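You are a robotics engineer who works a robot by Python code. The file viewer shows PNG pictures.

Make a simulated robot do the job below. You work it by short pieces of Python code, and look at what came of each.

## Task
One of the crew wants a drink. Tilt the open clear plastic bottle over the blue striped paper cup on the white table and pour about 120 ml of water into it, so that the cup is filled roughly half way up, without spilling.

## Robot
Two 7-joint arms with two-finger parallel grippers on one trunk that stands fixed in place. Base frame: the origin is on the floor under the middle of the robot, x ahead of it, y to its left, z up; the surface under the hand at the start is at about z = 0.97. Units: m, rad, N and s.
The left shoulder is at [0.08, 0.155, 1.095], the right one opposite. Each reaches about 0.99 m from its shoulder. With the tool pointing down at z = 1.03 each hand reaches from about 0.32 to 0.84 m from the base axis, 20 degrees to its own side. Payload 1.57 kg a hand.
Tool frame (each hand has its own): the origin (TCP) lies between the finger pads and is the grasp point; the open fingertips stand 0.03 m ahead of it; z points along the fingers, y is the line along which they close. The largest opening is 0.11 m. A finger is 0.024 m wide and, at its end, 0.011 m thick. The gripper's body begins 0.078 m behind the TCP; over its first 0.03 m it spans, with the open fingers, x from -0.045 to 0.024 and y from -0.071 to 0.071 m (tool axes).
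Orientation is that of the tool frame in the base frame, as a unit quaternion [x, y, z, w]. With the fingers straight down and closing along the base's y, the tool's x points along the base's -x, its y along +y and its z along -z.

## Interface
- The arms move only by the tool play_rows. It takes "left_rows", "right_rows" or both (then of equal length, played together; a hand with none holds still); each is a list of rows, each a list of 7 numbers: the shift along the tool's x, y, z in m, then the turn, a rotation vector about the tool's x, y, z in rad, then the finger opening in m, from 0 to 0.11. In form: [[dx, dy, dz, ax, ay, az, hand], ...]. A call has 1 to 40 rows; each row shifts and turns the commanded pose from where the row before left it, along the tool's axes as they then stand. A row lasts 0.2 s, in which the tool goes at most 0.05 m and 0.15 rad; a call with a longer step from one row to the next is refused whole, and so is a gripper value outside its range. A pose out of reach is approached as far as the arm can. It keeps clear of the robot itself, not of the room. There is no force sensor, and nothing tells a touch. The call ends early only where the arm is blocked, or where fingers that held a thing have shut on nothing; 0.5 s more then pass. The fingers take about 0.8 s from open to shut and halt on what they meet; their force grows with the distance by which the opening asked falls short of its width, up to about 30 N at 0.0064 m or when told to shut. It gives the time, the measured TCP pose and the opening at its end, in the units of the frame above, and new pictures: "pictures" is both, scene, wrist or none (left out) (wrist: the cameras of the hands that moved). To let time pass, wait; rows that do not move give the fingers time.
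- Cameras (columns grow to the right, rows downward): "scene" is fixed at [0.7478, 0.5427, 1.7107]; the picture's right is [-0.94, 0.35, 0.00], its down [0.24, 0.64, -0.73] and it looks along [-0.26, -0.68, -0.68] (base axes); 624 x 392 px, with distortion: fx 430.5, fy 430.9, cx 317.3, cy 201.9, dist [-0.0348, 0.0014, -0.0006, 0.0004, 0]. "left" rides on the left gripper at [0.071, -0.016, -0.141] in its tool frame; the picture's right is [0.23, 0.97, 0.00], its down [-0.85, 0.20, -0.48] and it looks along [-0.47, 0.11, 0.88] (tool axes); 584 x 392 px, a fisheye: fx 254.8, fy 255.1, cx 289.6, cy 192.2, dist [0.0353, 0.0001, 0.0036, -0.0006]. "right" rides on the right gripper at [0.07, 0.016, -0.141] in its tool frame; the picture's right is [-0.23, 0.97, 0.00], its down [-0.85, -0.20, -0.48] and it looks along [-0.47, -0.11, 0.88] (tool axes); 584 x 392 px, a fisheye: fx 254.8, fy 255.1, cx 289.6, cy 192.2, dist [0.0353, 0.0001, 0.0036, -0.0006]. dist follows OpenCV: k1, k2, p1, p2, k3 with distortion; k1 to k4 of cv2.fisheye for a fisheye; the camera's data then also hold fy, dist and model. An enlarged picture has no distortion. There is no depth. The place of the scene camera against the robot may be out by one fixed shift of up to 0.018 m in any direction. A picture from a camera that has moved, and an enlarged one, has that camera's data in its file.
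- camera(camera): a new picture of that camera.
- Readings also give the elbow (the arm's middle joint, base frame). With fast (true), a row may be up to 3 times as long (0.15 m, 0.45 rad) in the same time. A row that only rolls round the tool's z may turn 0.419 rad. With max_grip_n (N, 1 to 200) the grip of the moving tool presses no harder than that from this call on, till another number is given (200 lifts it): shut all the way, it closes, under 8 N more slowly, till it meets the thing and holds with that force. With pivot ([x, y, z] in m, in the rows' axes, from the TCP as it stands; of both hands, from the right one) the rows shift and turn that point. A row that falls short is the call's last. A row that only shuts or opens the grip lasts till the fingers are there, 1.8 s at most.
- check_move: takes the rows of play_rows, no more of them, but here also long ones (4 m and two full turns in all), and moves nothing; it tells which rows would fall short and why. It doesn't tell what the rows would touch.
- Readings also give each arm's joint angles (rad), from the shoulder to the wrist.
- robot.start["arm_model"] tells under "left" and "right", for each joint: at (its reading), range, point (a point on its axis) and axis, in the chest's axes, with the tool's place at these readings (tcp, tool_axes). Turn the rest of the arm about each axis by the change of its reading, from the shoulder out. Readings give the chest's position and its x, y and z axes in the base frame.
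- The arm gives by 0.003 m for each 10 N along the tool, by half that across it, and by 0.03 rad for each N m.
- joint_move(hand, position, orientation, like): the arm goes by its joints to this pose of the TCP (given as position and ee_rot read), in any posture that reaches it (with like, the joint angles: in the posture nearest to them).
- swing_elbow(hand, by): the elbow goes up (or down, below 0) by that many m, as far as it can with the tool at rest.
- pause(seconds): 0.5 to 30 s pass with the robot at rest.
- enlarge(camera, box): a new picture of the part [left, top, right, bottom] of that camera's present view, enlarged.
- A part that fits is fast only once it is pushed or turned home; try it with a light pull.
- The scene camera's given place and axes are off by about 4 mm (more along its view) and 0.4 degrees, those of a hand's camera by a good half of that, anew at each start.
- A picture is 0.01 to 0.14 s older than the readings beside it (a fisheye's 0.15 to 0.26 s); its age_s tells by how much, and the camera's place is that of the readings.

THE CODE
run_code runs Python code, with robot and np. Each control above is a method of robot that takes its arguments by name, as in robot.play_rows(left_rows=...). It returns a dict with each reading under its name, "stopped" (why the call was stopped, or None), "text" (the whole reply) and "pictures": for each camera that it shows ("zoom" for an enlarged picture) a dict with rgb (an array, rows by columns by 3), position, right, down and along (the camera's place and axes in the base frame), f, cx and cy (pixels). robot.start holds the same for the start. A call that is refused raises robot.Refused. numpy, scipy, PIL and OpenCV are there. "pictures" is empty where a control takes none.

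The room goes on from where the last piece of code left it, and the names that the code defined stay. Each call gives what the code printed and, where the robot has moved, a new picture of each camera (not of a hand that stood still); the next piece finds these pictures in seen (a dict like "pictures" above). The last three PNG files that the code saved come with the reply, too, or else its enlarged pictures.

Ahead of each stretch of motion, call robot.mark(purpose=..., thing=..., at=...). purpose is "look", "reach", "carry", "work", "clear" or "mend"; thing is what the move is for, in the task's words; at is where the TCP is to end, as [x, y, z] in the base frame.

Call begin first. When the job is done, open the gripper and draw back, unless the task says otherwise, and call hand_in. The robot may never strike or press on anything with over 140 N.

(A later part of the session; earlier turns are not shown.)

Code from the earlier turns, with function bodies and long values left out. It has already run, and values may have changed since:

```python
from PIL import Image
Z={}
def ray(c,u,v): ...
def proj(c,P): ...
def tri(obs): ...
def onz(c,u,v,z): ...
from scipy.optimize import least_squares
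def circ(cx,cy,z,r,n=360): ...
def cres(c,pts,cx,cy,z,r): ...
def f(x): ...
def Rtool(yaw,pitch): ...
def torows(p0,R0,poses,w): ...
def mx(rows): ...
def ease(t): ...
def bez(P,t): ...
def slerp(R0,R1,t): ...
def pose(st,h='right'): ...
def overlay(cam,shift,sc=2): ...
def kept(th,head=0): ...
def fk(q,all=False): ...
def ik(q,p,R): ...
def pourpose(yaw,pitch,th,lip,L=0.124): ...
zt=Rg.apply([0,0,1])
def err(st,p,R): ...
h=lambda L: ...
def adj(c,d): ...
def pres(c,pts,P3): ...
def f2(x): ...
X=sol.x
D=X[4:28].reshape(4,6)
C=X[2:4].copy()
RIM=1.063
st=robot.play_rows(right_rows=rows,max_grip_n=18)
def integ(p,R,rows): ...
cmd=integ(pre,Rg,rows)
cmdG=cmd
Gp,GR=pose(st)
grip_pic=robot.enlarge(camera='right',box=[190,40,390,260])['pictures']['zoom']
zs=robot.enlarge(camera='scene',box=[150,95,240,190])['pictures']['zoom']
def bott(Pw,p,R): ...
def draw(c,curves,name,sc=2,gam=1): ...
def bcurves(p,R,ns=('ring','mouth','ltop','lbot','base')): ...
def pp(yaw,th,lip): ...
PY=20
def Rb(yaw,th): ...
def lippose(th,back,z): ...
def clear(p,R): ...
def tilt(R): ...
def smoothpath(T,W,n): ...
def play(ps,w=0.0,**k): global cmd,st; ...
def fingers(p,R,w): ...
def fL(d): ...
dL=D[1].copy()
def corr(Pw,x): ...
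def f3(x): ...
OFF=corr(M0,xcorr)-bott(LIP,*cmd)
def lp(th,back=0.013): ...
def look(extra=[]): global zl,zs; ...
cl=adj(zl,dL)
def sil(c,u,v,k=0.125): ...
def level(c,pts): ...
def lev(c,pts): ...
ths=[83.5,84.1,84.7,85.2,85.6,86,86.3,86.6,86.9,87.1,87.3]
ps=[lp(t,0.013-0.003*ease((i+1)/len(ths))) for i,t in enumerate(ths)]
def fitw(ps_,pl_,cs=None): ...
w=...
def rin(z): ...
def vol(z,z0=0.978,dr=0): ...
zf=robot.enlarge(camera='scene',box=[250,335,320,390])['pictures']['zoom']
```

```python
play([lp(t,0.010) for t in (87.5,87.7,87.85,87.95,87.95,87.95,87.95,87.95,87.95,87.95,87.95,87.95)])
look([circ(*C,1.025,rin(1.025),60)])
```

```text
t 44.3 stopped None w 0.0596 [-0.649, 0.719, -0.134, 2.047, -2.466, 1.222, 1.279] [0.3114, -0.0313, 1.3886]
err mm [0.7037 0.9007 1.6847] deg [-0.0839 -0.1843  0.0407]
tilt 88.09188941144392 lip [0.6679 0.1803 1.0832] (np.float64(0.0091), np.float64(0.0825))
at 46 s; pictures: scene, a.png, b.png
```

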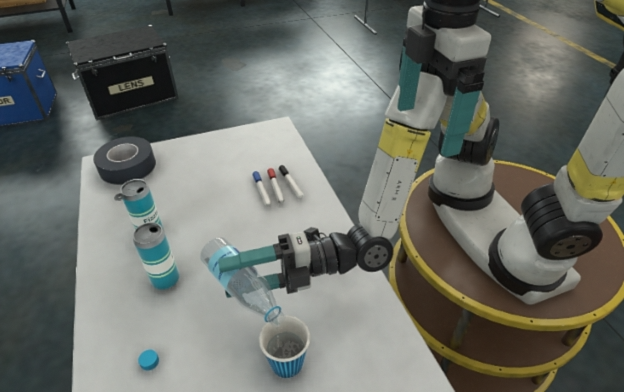

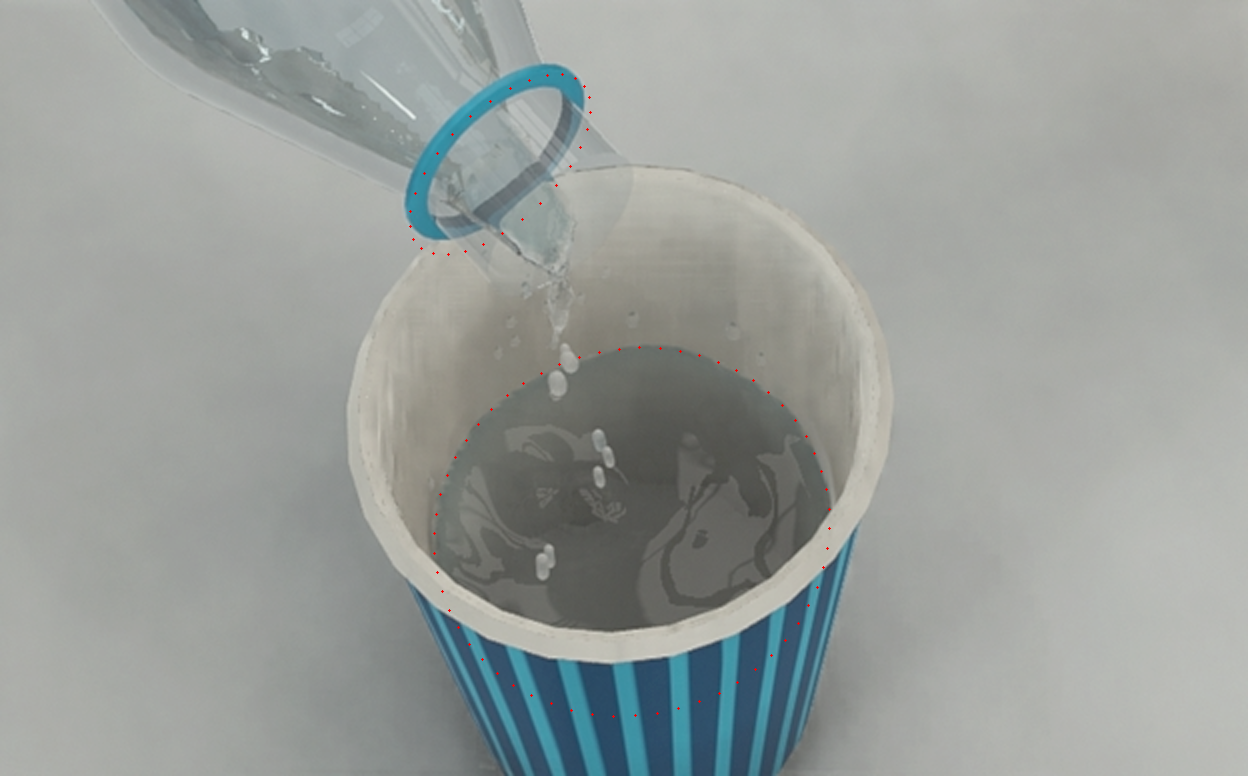

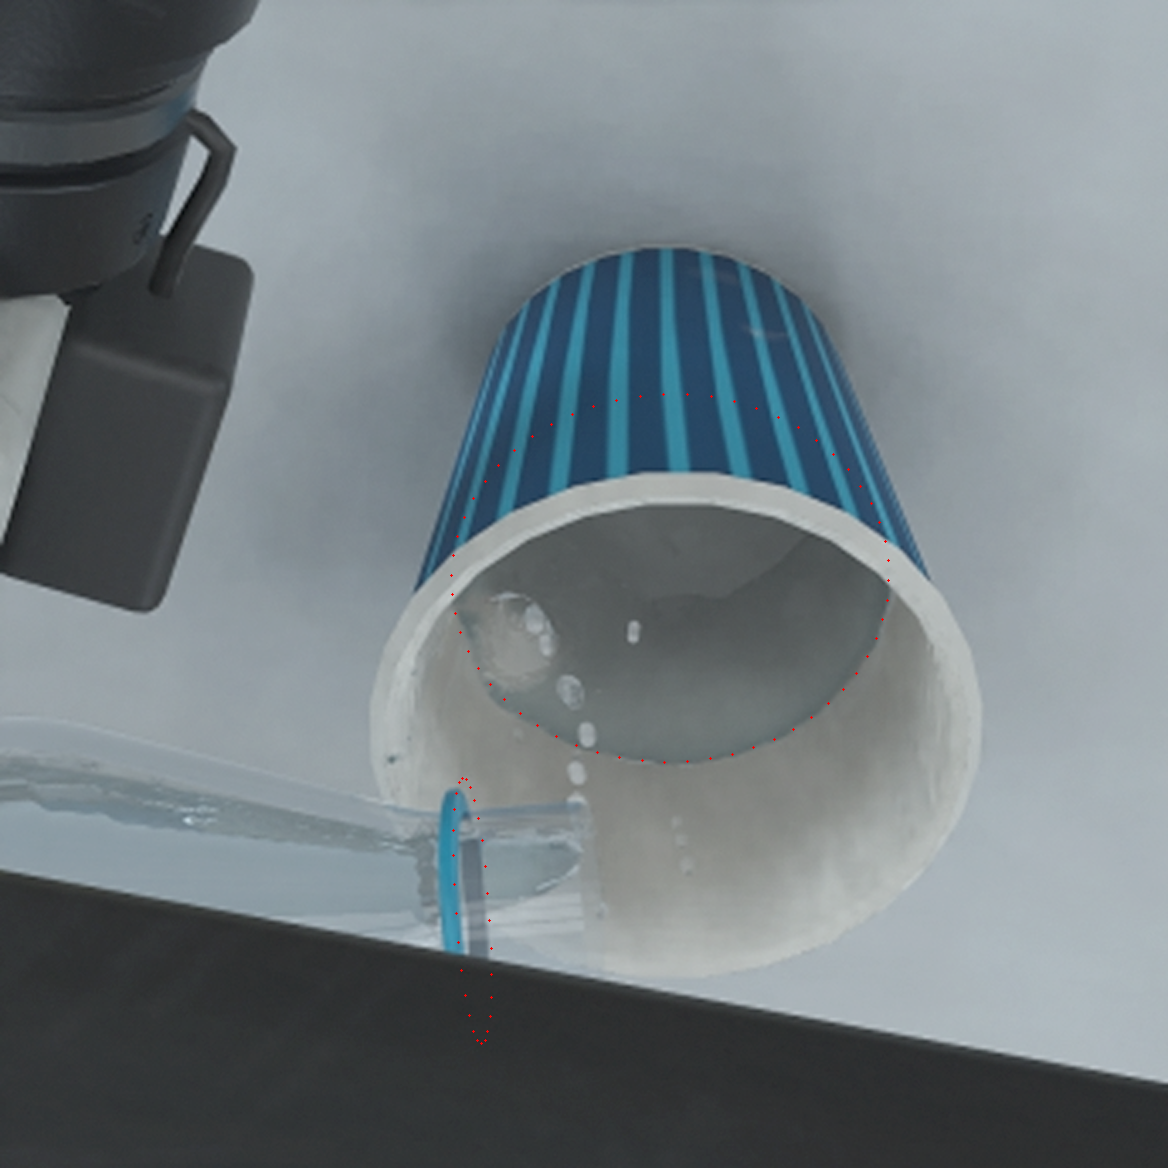

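```python
T=[0,0.6,1.2,2.4,3.5,4.9,6.3,7.4]
W=np.array([[*cmd[0],PY,87.95],[*(lp(81,0.010)[0]+[0,0,.002]),PY,81],[*(lp(70,0.011)[0]+[0,0,.004]),PY,70],[.710,.050,1.094,11,36],[.706,-.005,1.115,0,5],[.708,-.21,1.118,-19,0],[*(cmdG[0]+[-.003,.012,.035]),-34,0],[*cmdG[0],-35,0]])
V=smoothpath(T,W,40)
ps=[(v[:3],Rb(v[3],v[4])*GR) for v in V]
cs=[clear(p+OFF,R)[0] for p,R in ps[:14]];print(np.array(cs),mx(torows(*cmd,ps,0)))
assert min(cs)>0.01
robot.mark(purpose='carry',thing='open clear plastic bottle',at=[float(v) for v in cmdG[0]])
play(ps)
zr=robot.enlarge(camera='right',box=[190,40,390,260])['pictures']['zoom']
Image.fromarray(np.hstack([zr['rgb'],grip_pic['rgb']])).save('b.png')
zb=robot.enlarge(camera='scene',box=[150,95,240,190])['pictures']['zoom']
draw(adj(zb,D[0]),bcurves(Gp,GR),'a.png')
print(pose(st)[0],Gp)
```

```text
[0.0133 0.0132 0.0132 0.0136 0.0148 0.0167 0.0197 0.0245 0.031  0.0398
 0.0495 0.0594 0.0692 0.0786] (40, np.float64(0.03317550023187907), np.float64(0.1204506956571337))
t 55.2 stopped None w 0.0596 [0.199, 0.518, -0.044, 1.923, -2.423, 0.621, 2.555] [0.3025, -0.2519, 1.4049]
err mm [0.317  0.2752 1.2476] deg [0.0809 0.1405 0.1614]
tilt 0.16212407469339177 lip [ 0.7406 -0.3938  1.1809] (np.float64(0.5178), np.float64(0.0026))
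[ 0.7327 -0.4048  1.0539] [ 0.7318 -0.4051  1.0515]
at 55 s; pictures: scene, right, b.png, a.png
```

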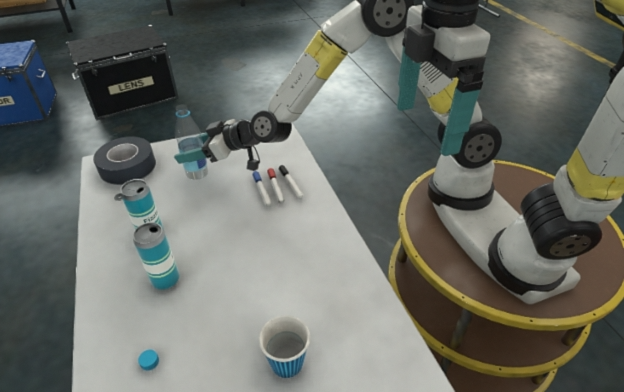

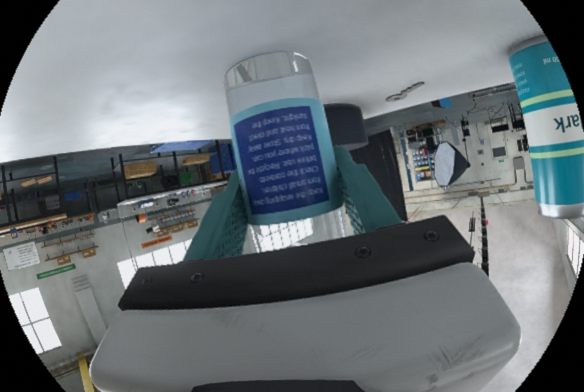

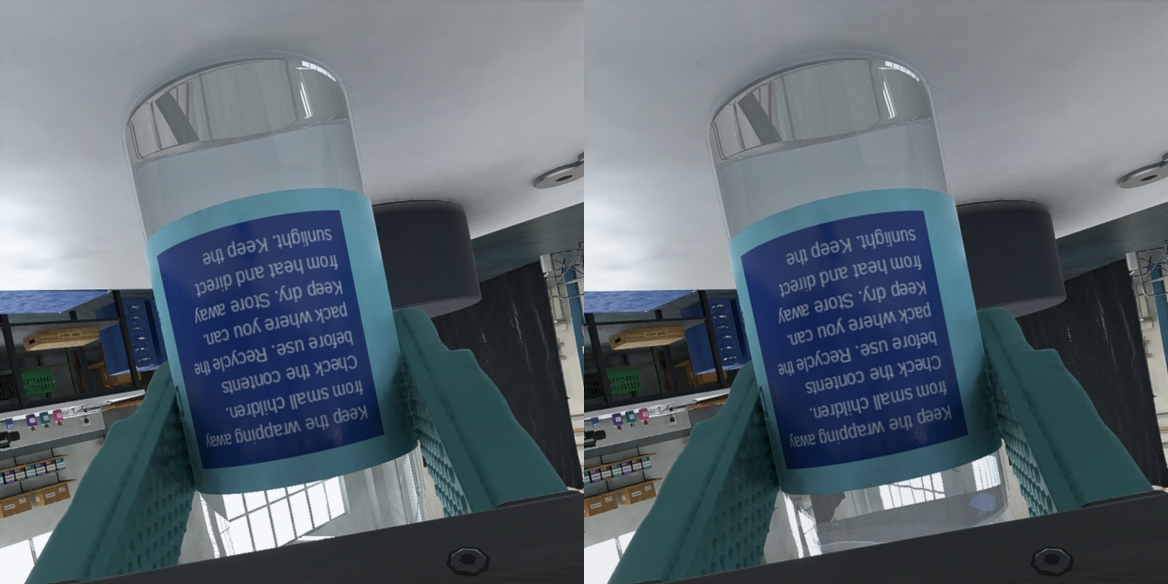

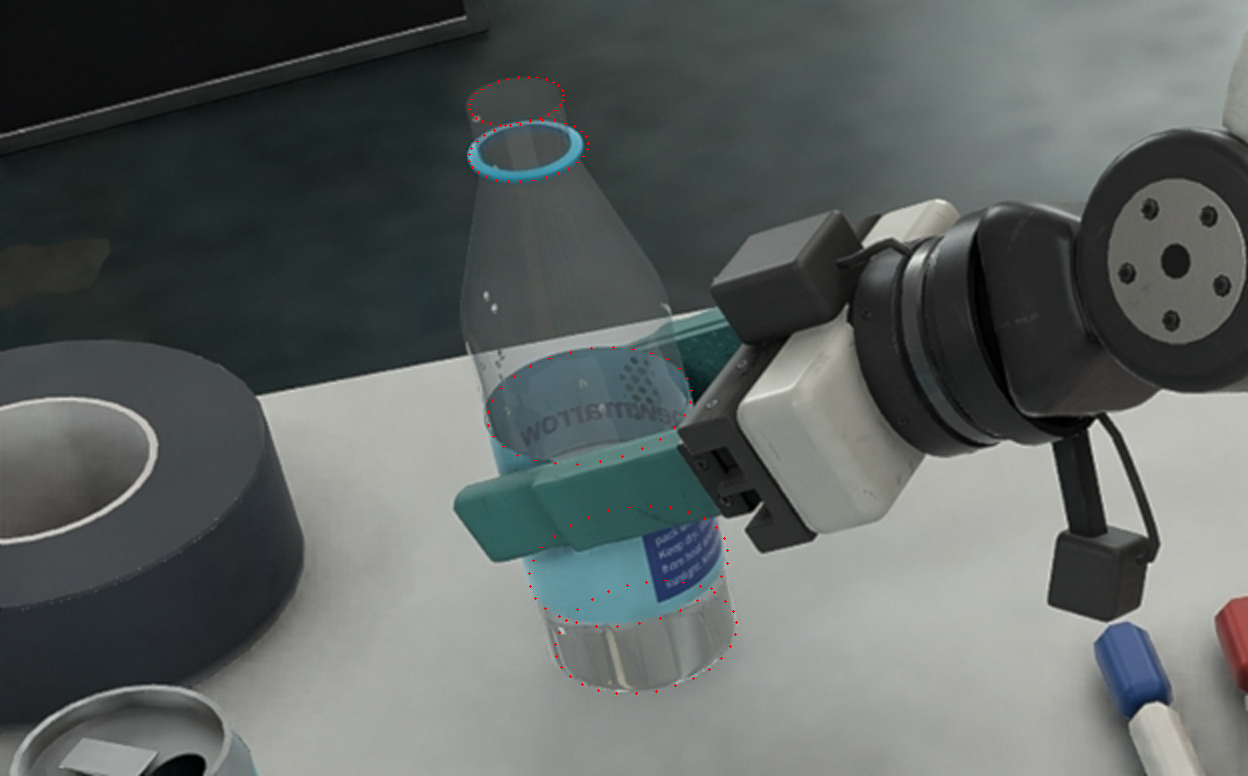

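```python
look([circ(*C,1.0257,rin(1.0257),60)]);print(vol(1.0257))
zf=robot.enlarge(camera='scene',box=[120,160,400,392])['pictures']['zoom'];draw(zf,[],'c.png')
```

```text
120.27794522652404
at 55 s; pictures: a.png, b.png, c.png
```

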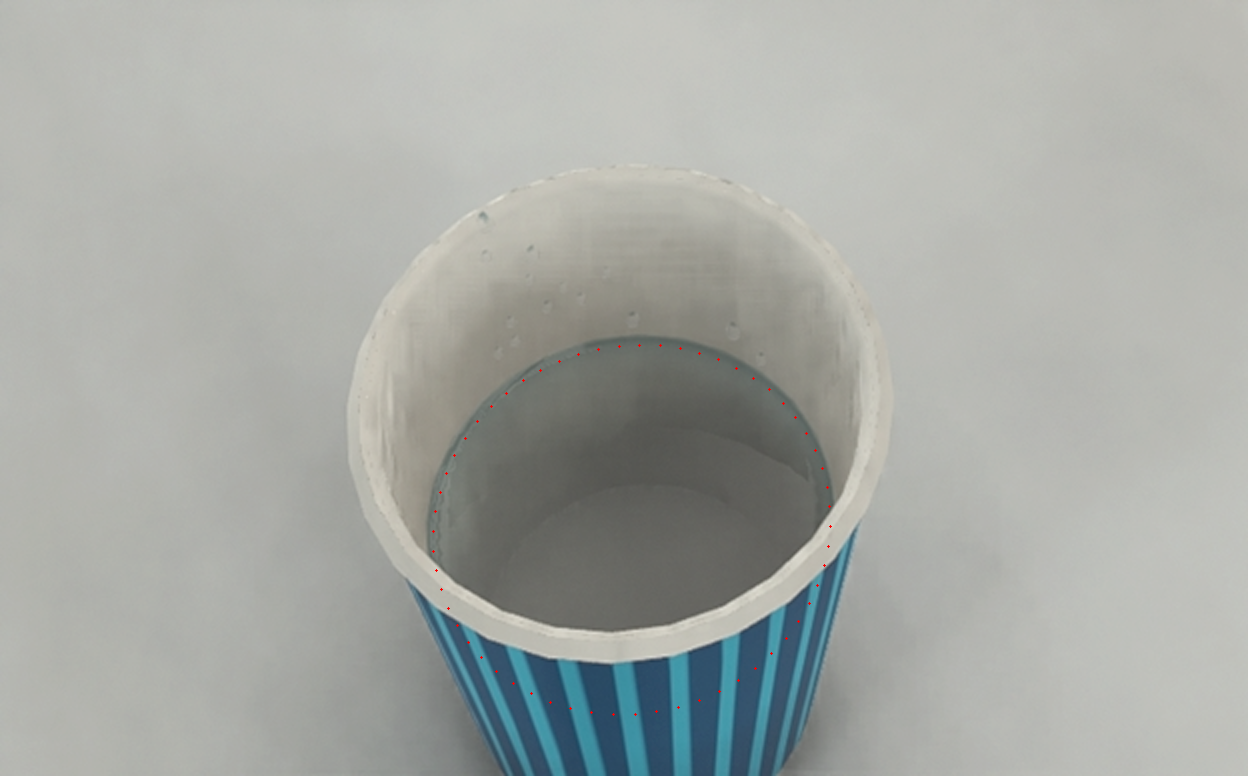

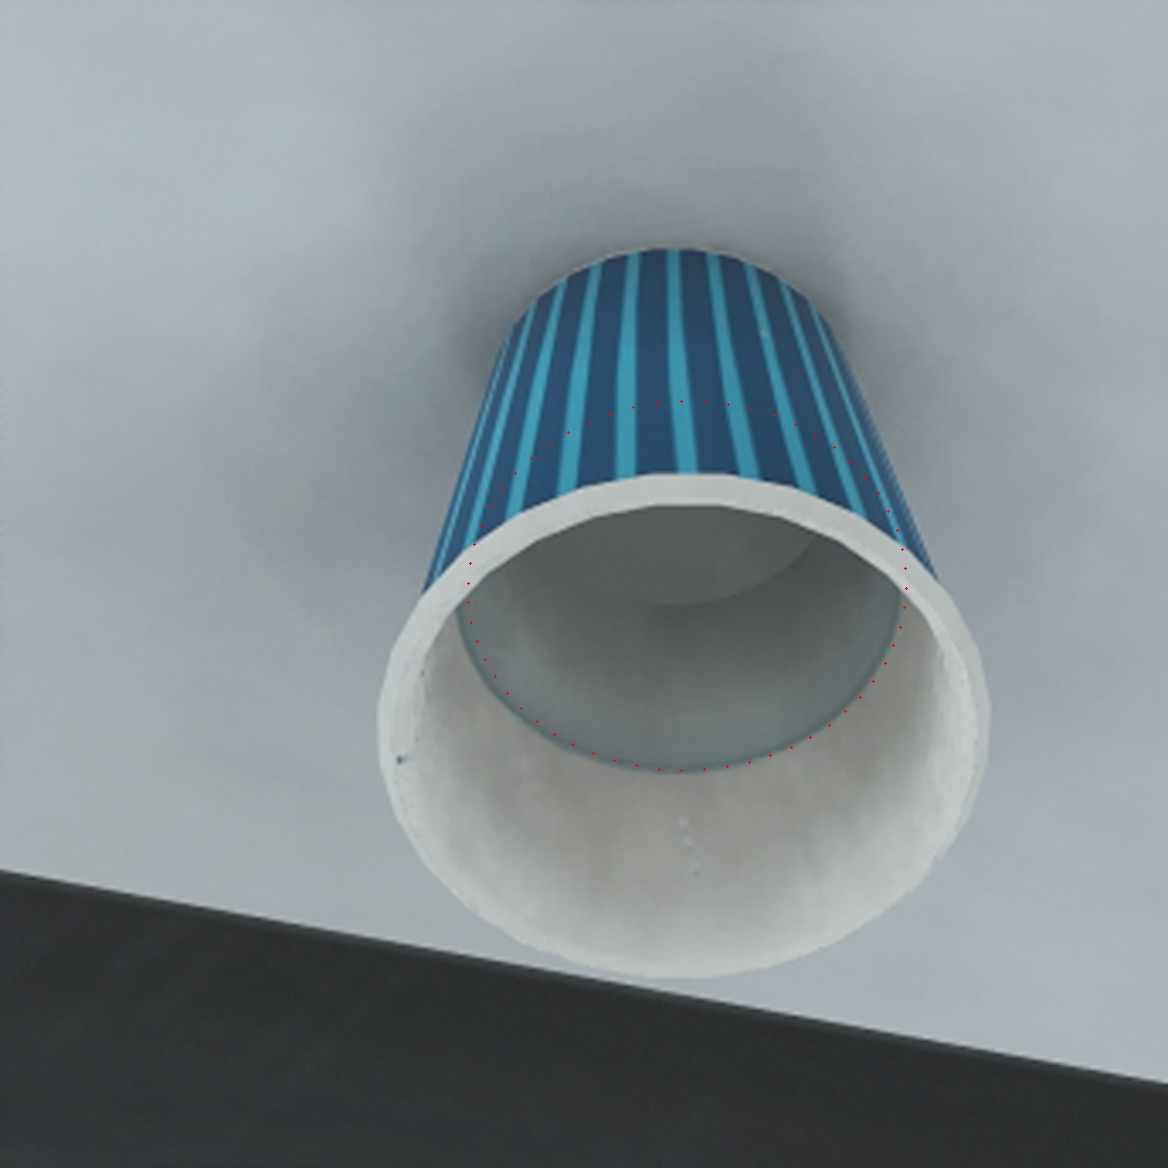

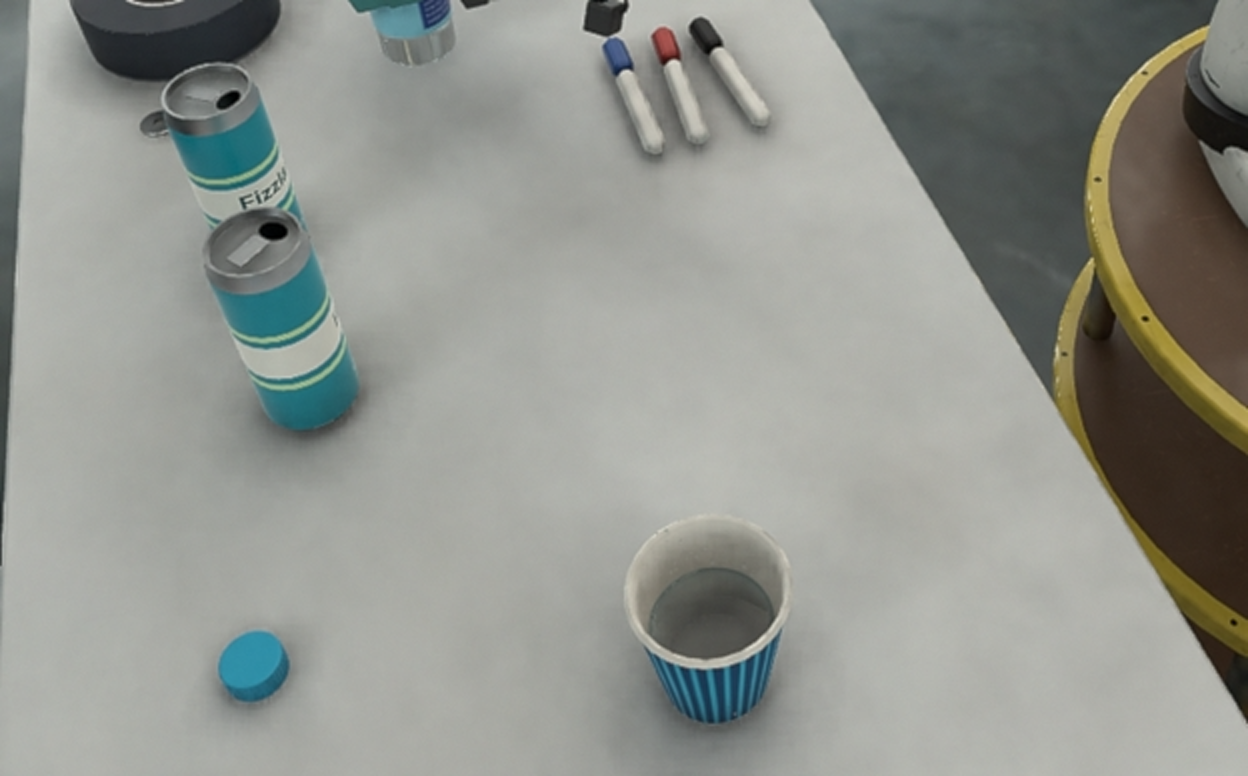

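```python
a,Ra=cmd;end=a-0.15*zt+[0,0,0.05];n=9
ps=[(a,Ra)]+[(bez([a,a-0.10*zt,end],ease((i+1)/n)),Ra) for i in range(n)]
rows=torows(*cmd,ps,0.11);rows[0]=[0,0,0,0,0,0,0.11]
print(robot.check_move(right_rows=rows)['text'])
robot.mark(purpose='clear',thing='open clear plastic bottle',at=[float(v) for v in end])
st=robot.play_rows(right_rows=rows);print(st['stopped'],st['right_position'],st['right_width'])
zb=robot.enlarge(camera='scene',box=[165,130,225,184])['pictures']['zoom']
draw(adj(zb,D[0]),bcurves(Gp,GR,('base',))+[circ(X[0],X[1],1.088-120e-6/(np.pi*.0298**2),.0298,30)],'a.png')
```

```text
every row is in reach
None [0.6201, -0.3243, 1.167] 0.1097
at 59 s; pictures: scene, right, a.png
```

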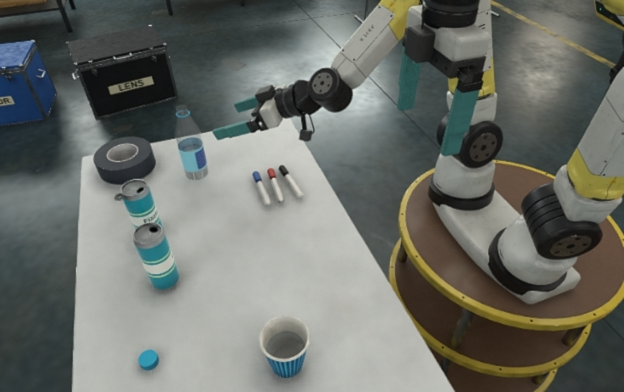

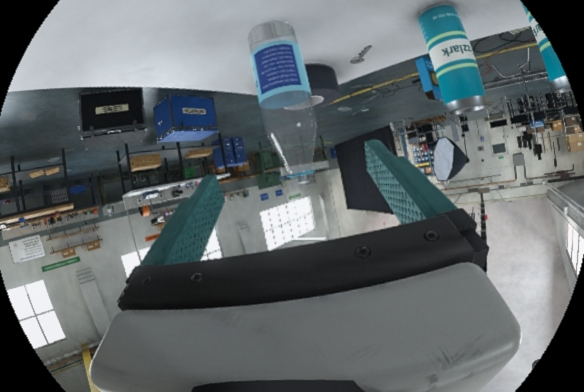

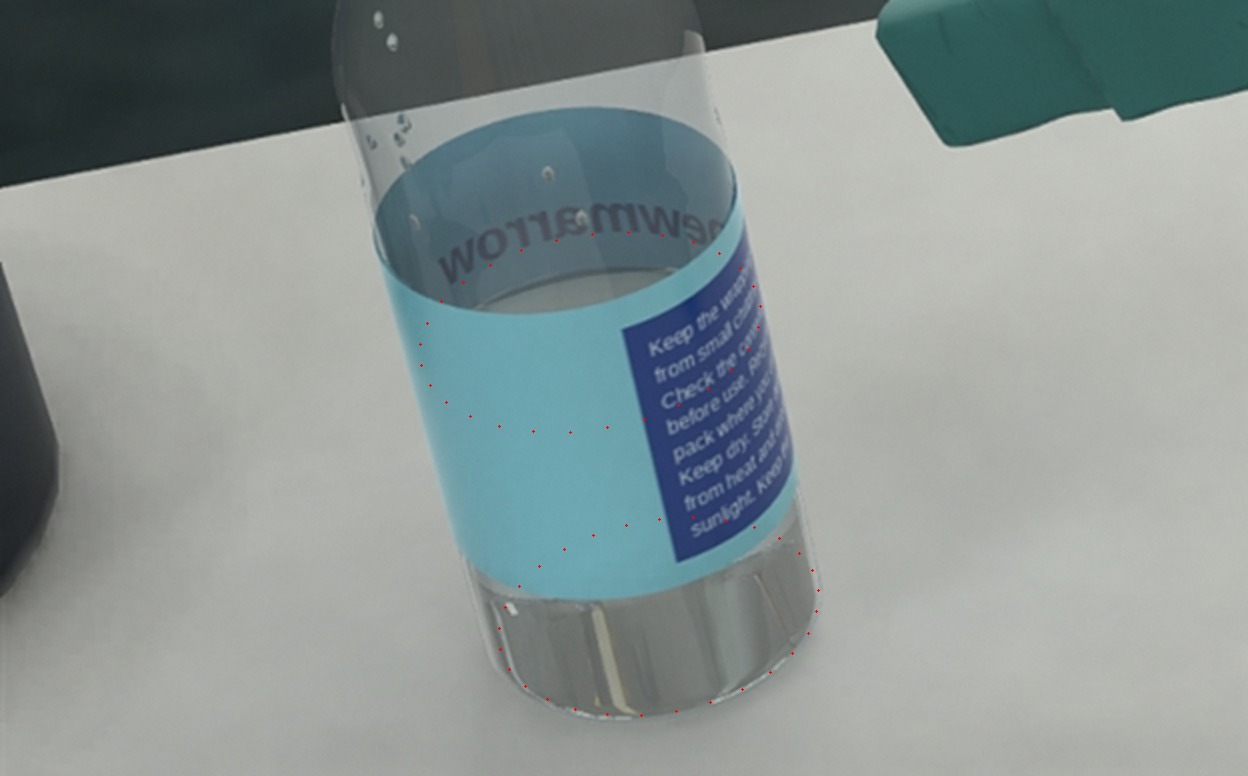

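```python
cb=adj(zb,D[0])
def zfit(c,pts,r): return least_squares(lambda z:cres(c,pts,X[0],X[1],z[0],r),[1.05],x_scale=.001).x[0]
z1_=zfit(cb,h([(480,306),(530,285),(580,272),(630,267),(672,270)]),.0298)
z0_=zfit(adj(Z['sb2'],D[0]),[(270,17),(215,34),(320,22)],.0298)
print(z0_,z1_,[round(np.pi*r*r*(z0_-z1_)*1e6) for r in(.028,.029,.0298)])
w=fitw(h([(428,530),(455,448),(520,377),(580,345),(640,336),(720,352),(790,405),(830,480)]),[]);print(w,vol(w[0][0]),(w[0][0]-.976)/(RIM-.976))
zr=robot.enlarge(camera='right',box=[230,15,335,125])['pictures']['zoom'];draw(zr,[],'a.png')
zf=robot.enlarge(camera='scene',box=[250,335,320,390])['pictures']['zoom'];draw(zf,[],'c.png',gam=.8)
```

```text
1.0880930621354805 1.037340870526288 [125, 134, 142]
(array([1.0269, 0.032 ]), array([ 0.3, -0.4, -0.4,  0.3,  0.3,  0.1, -0.3,  0.1])) 124.1494917190827 0.5854740420068302
at 59 s; pictures: a.png, c.png
```

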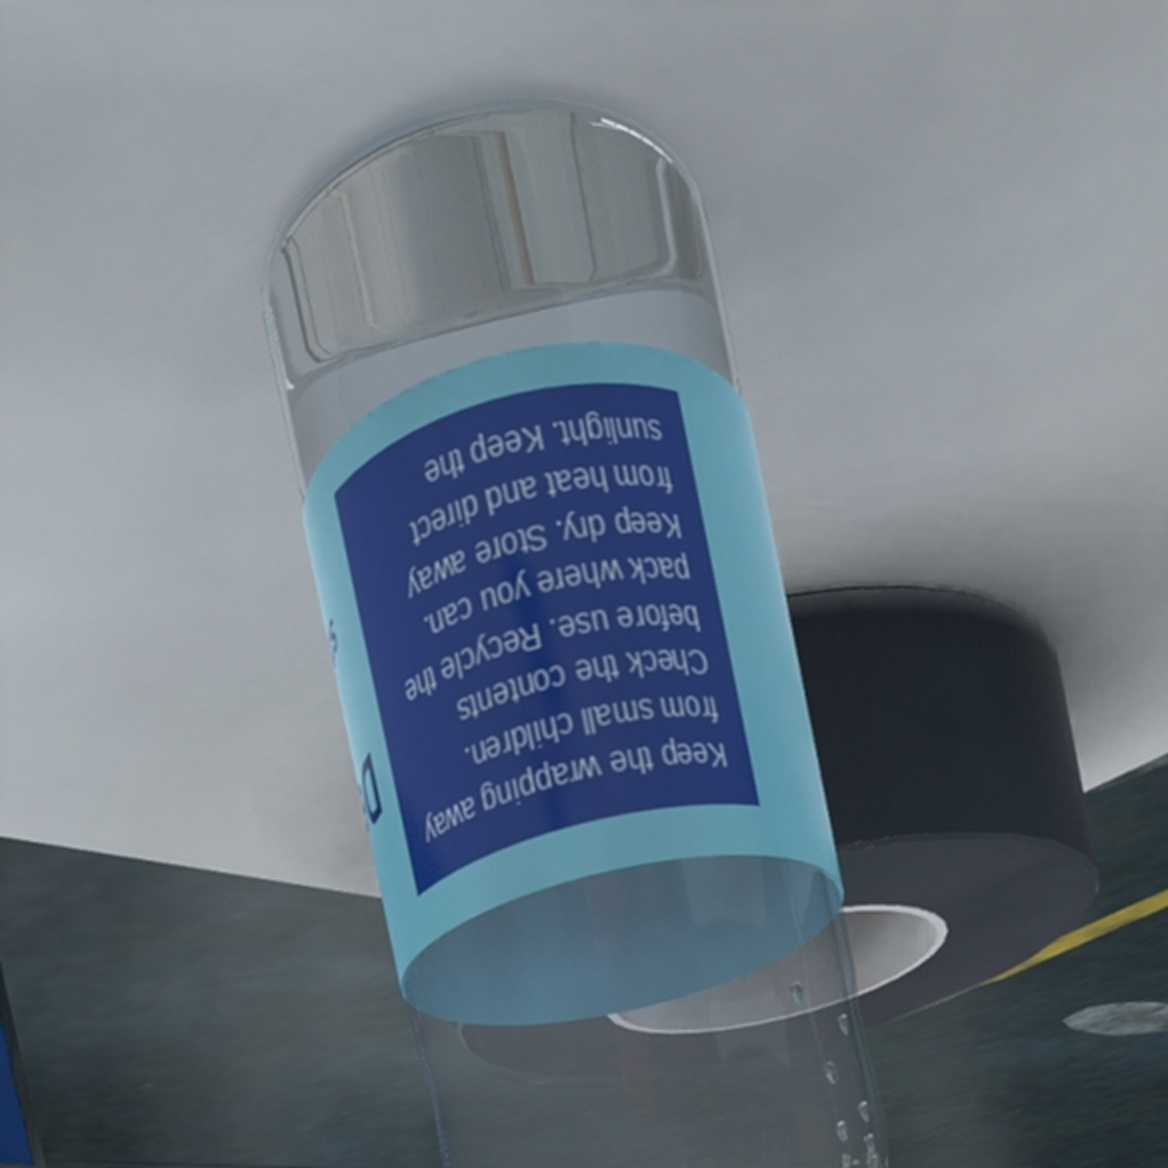

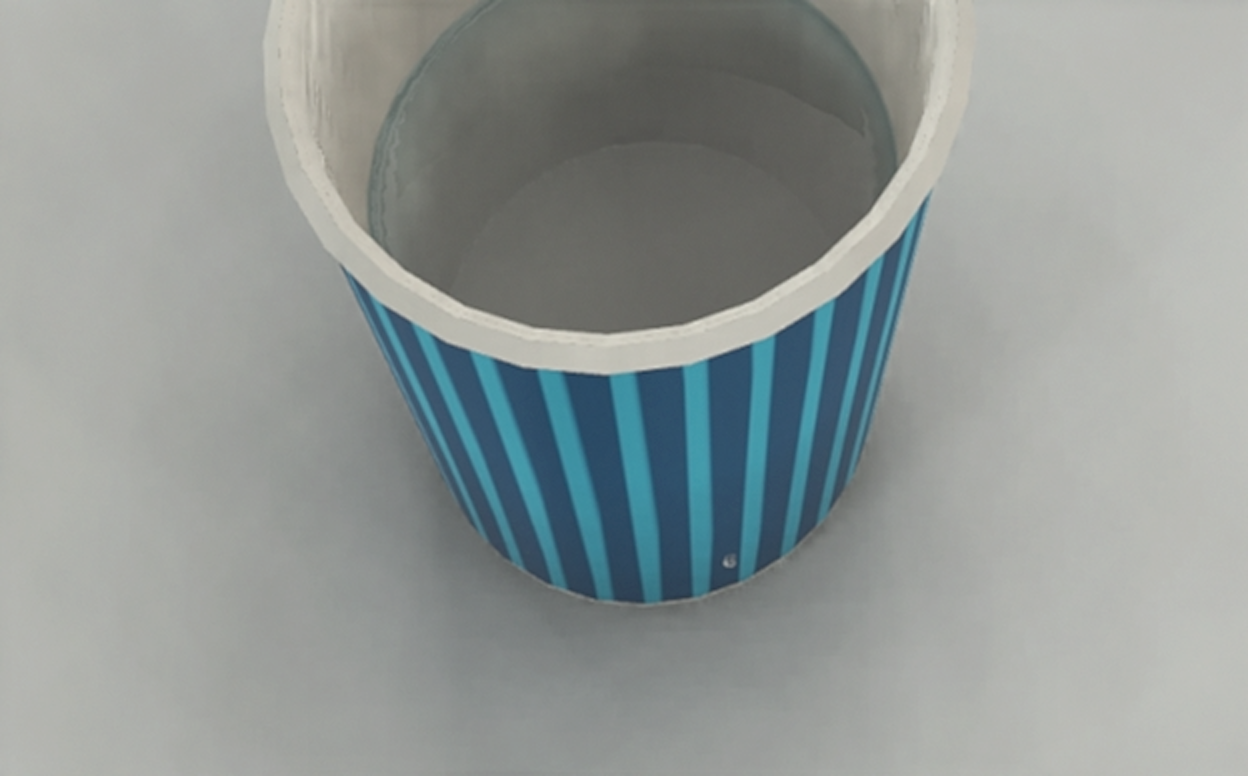

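Request:
hand_in()

```text
Handed in.
```

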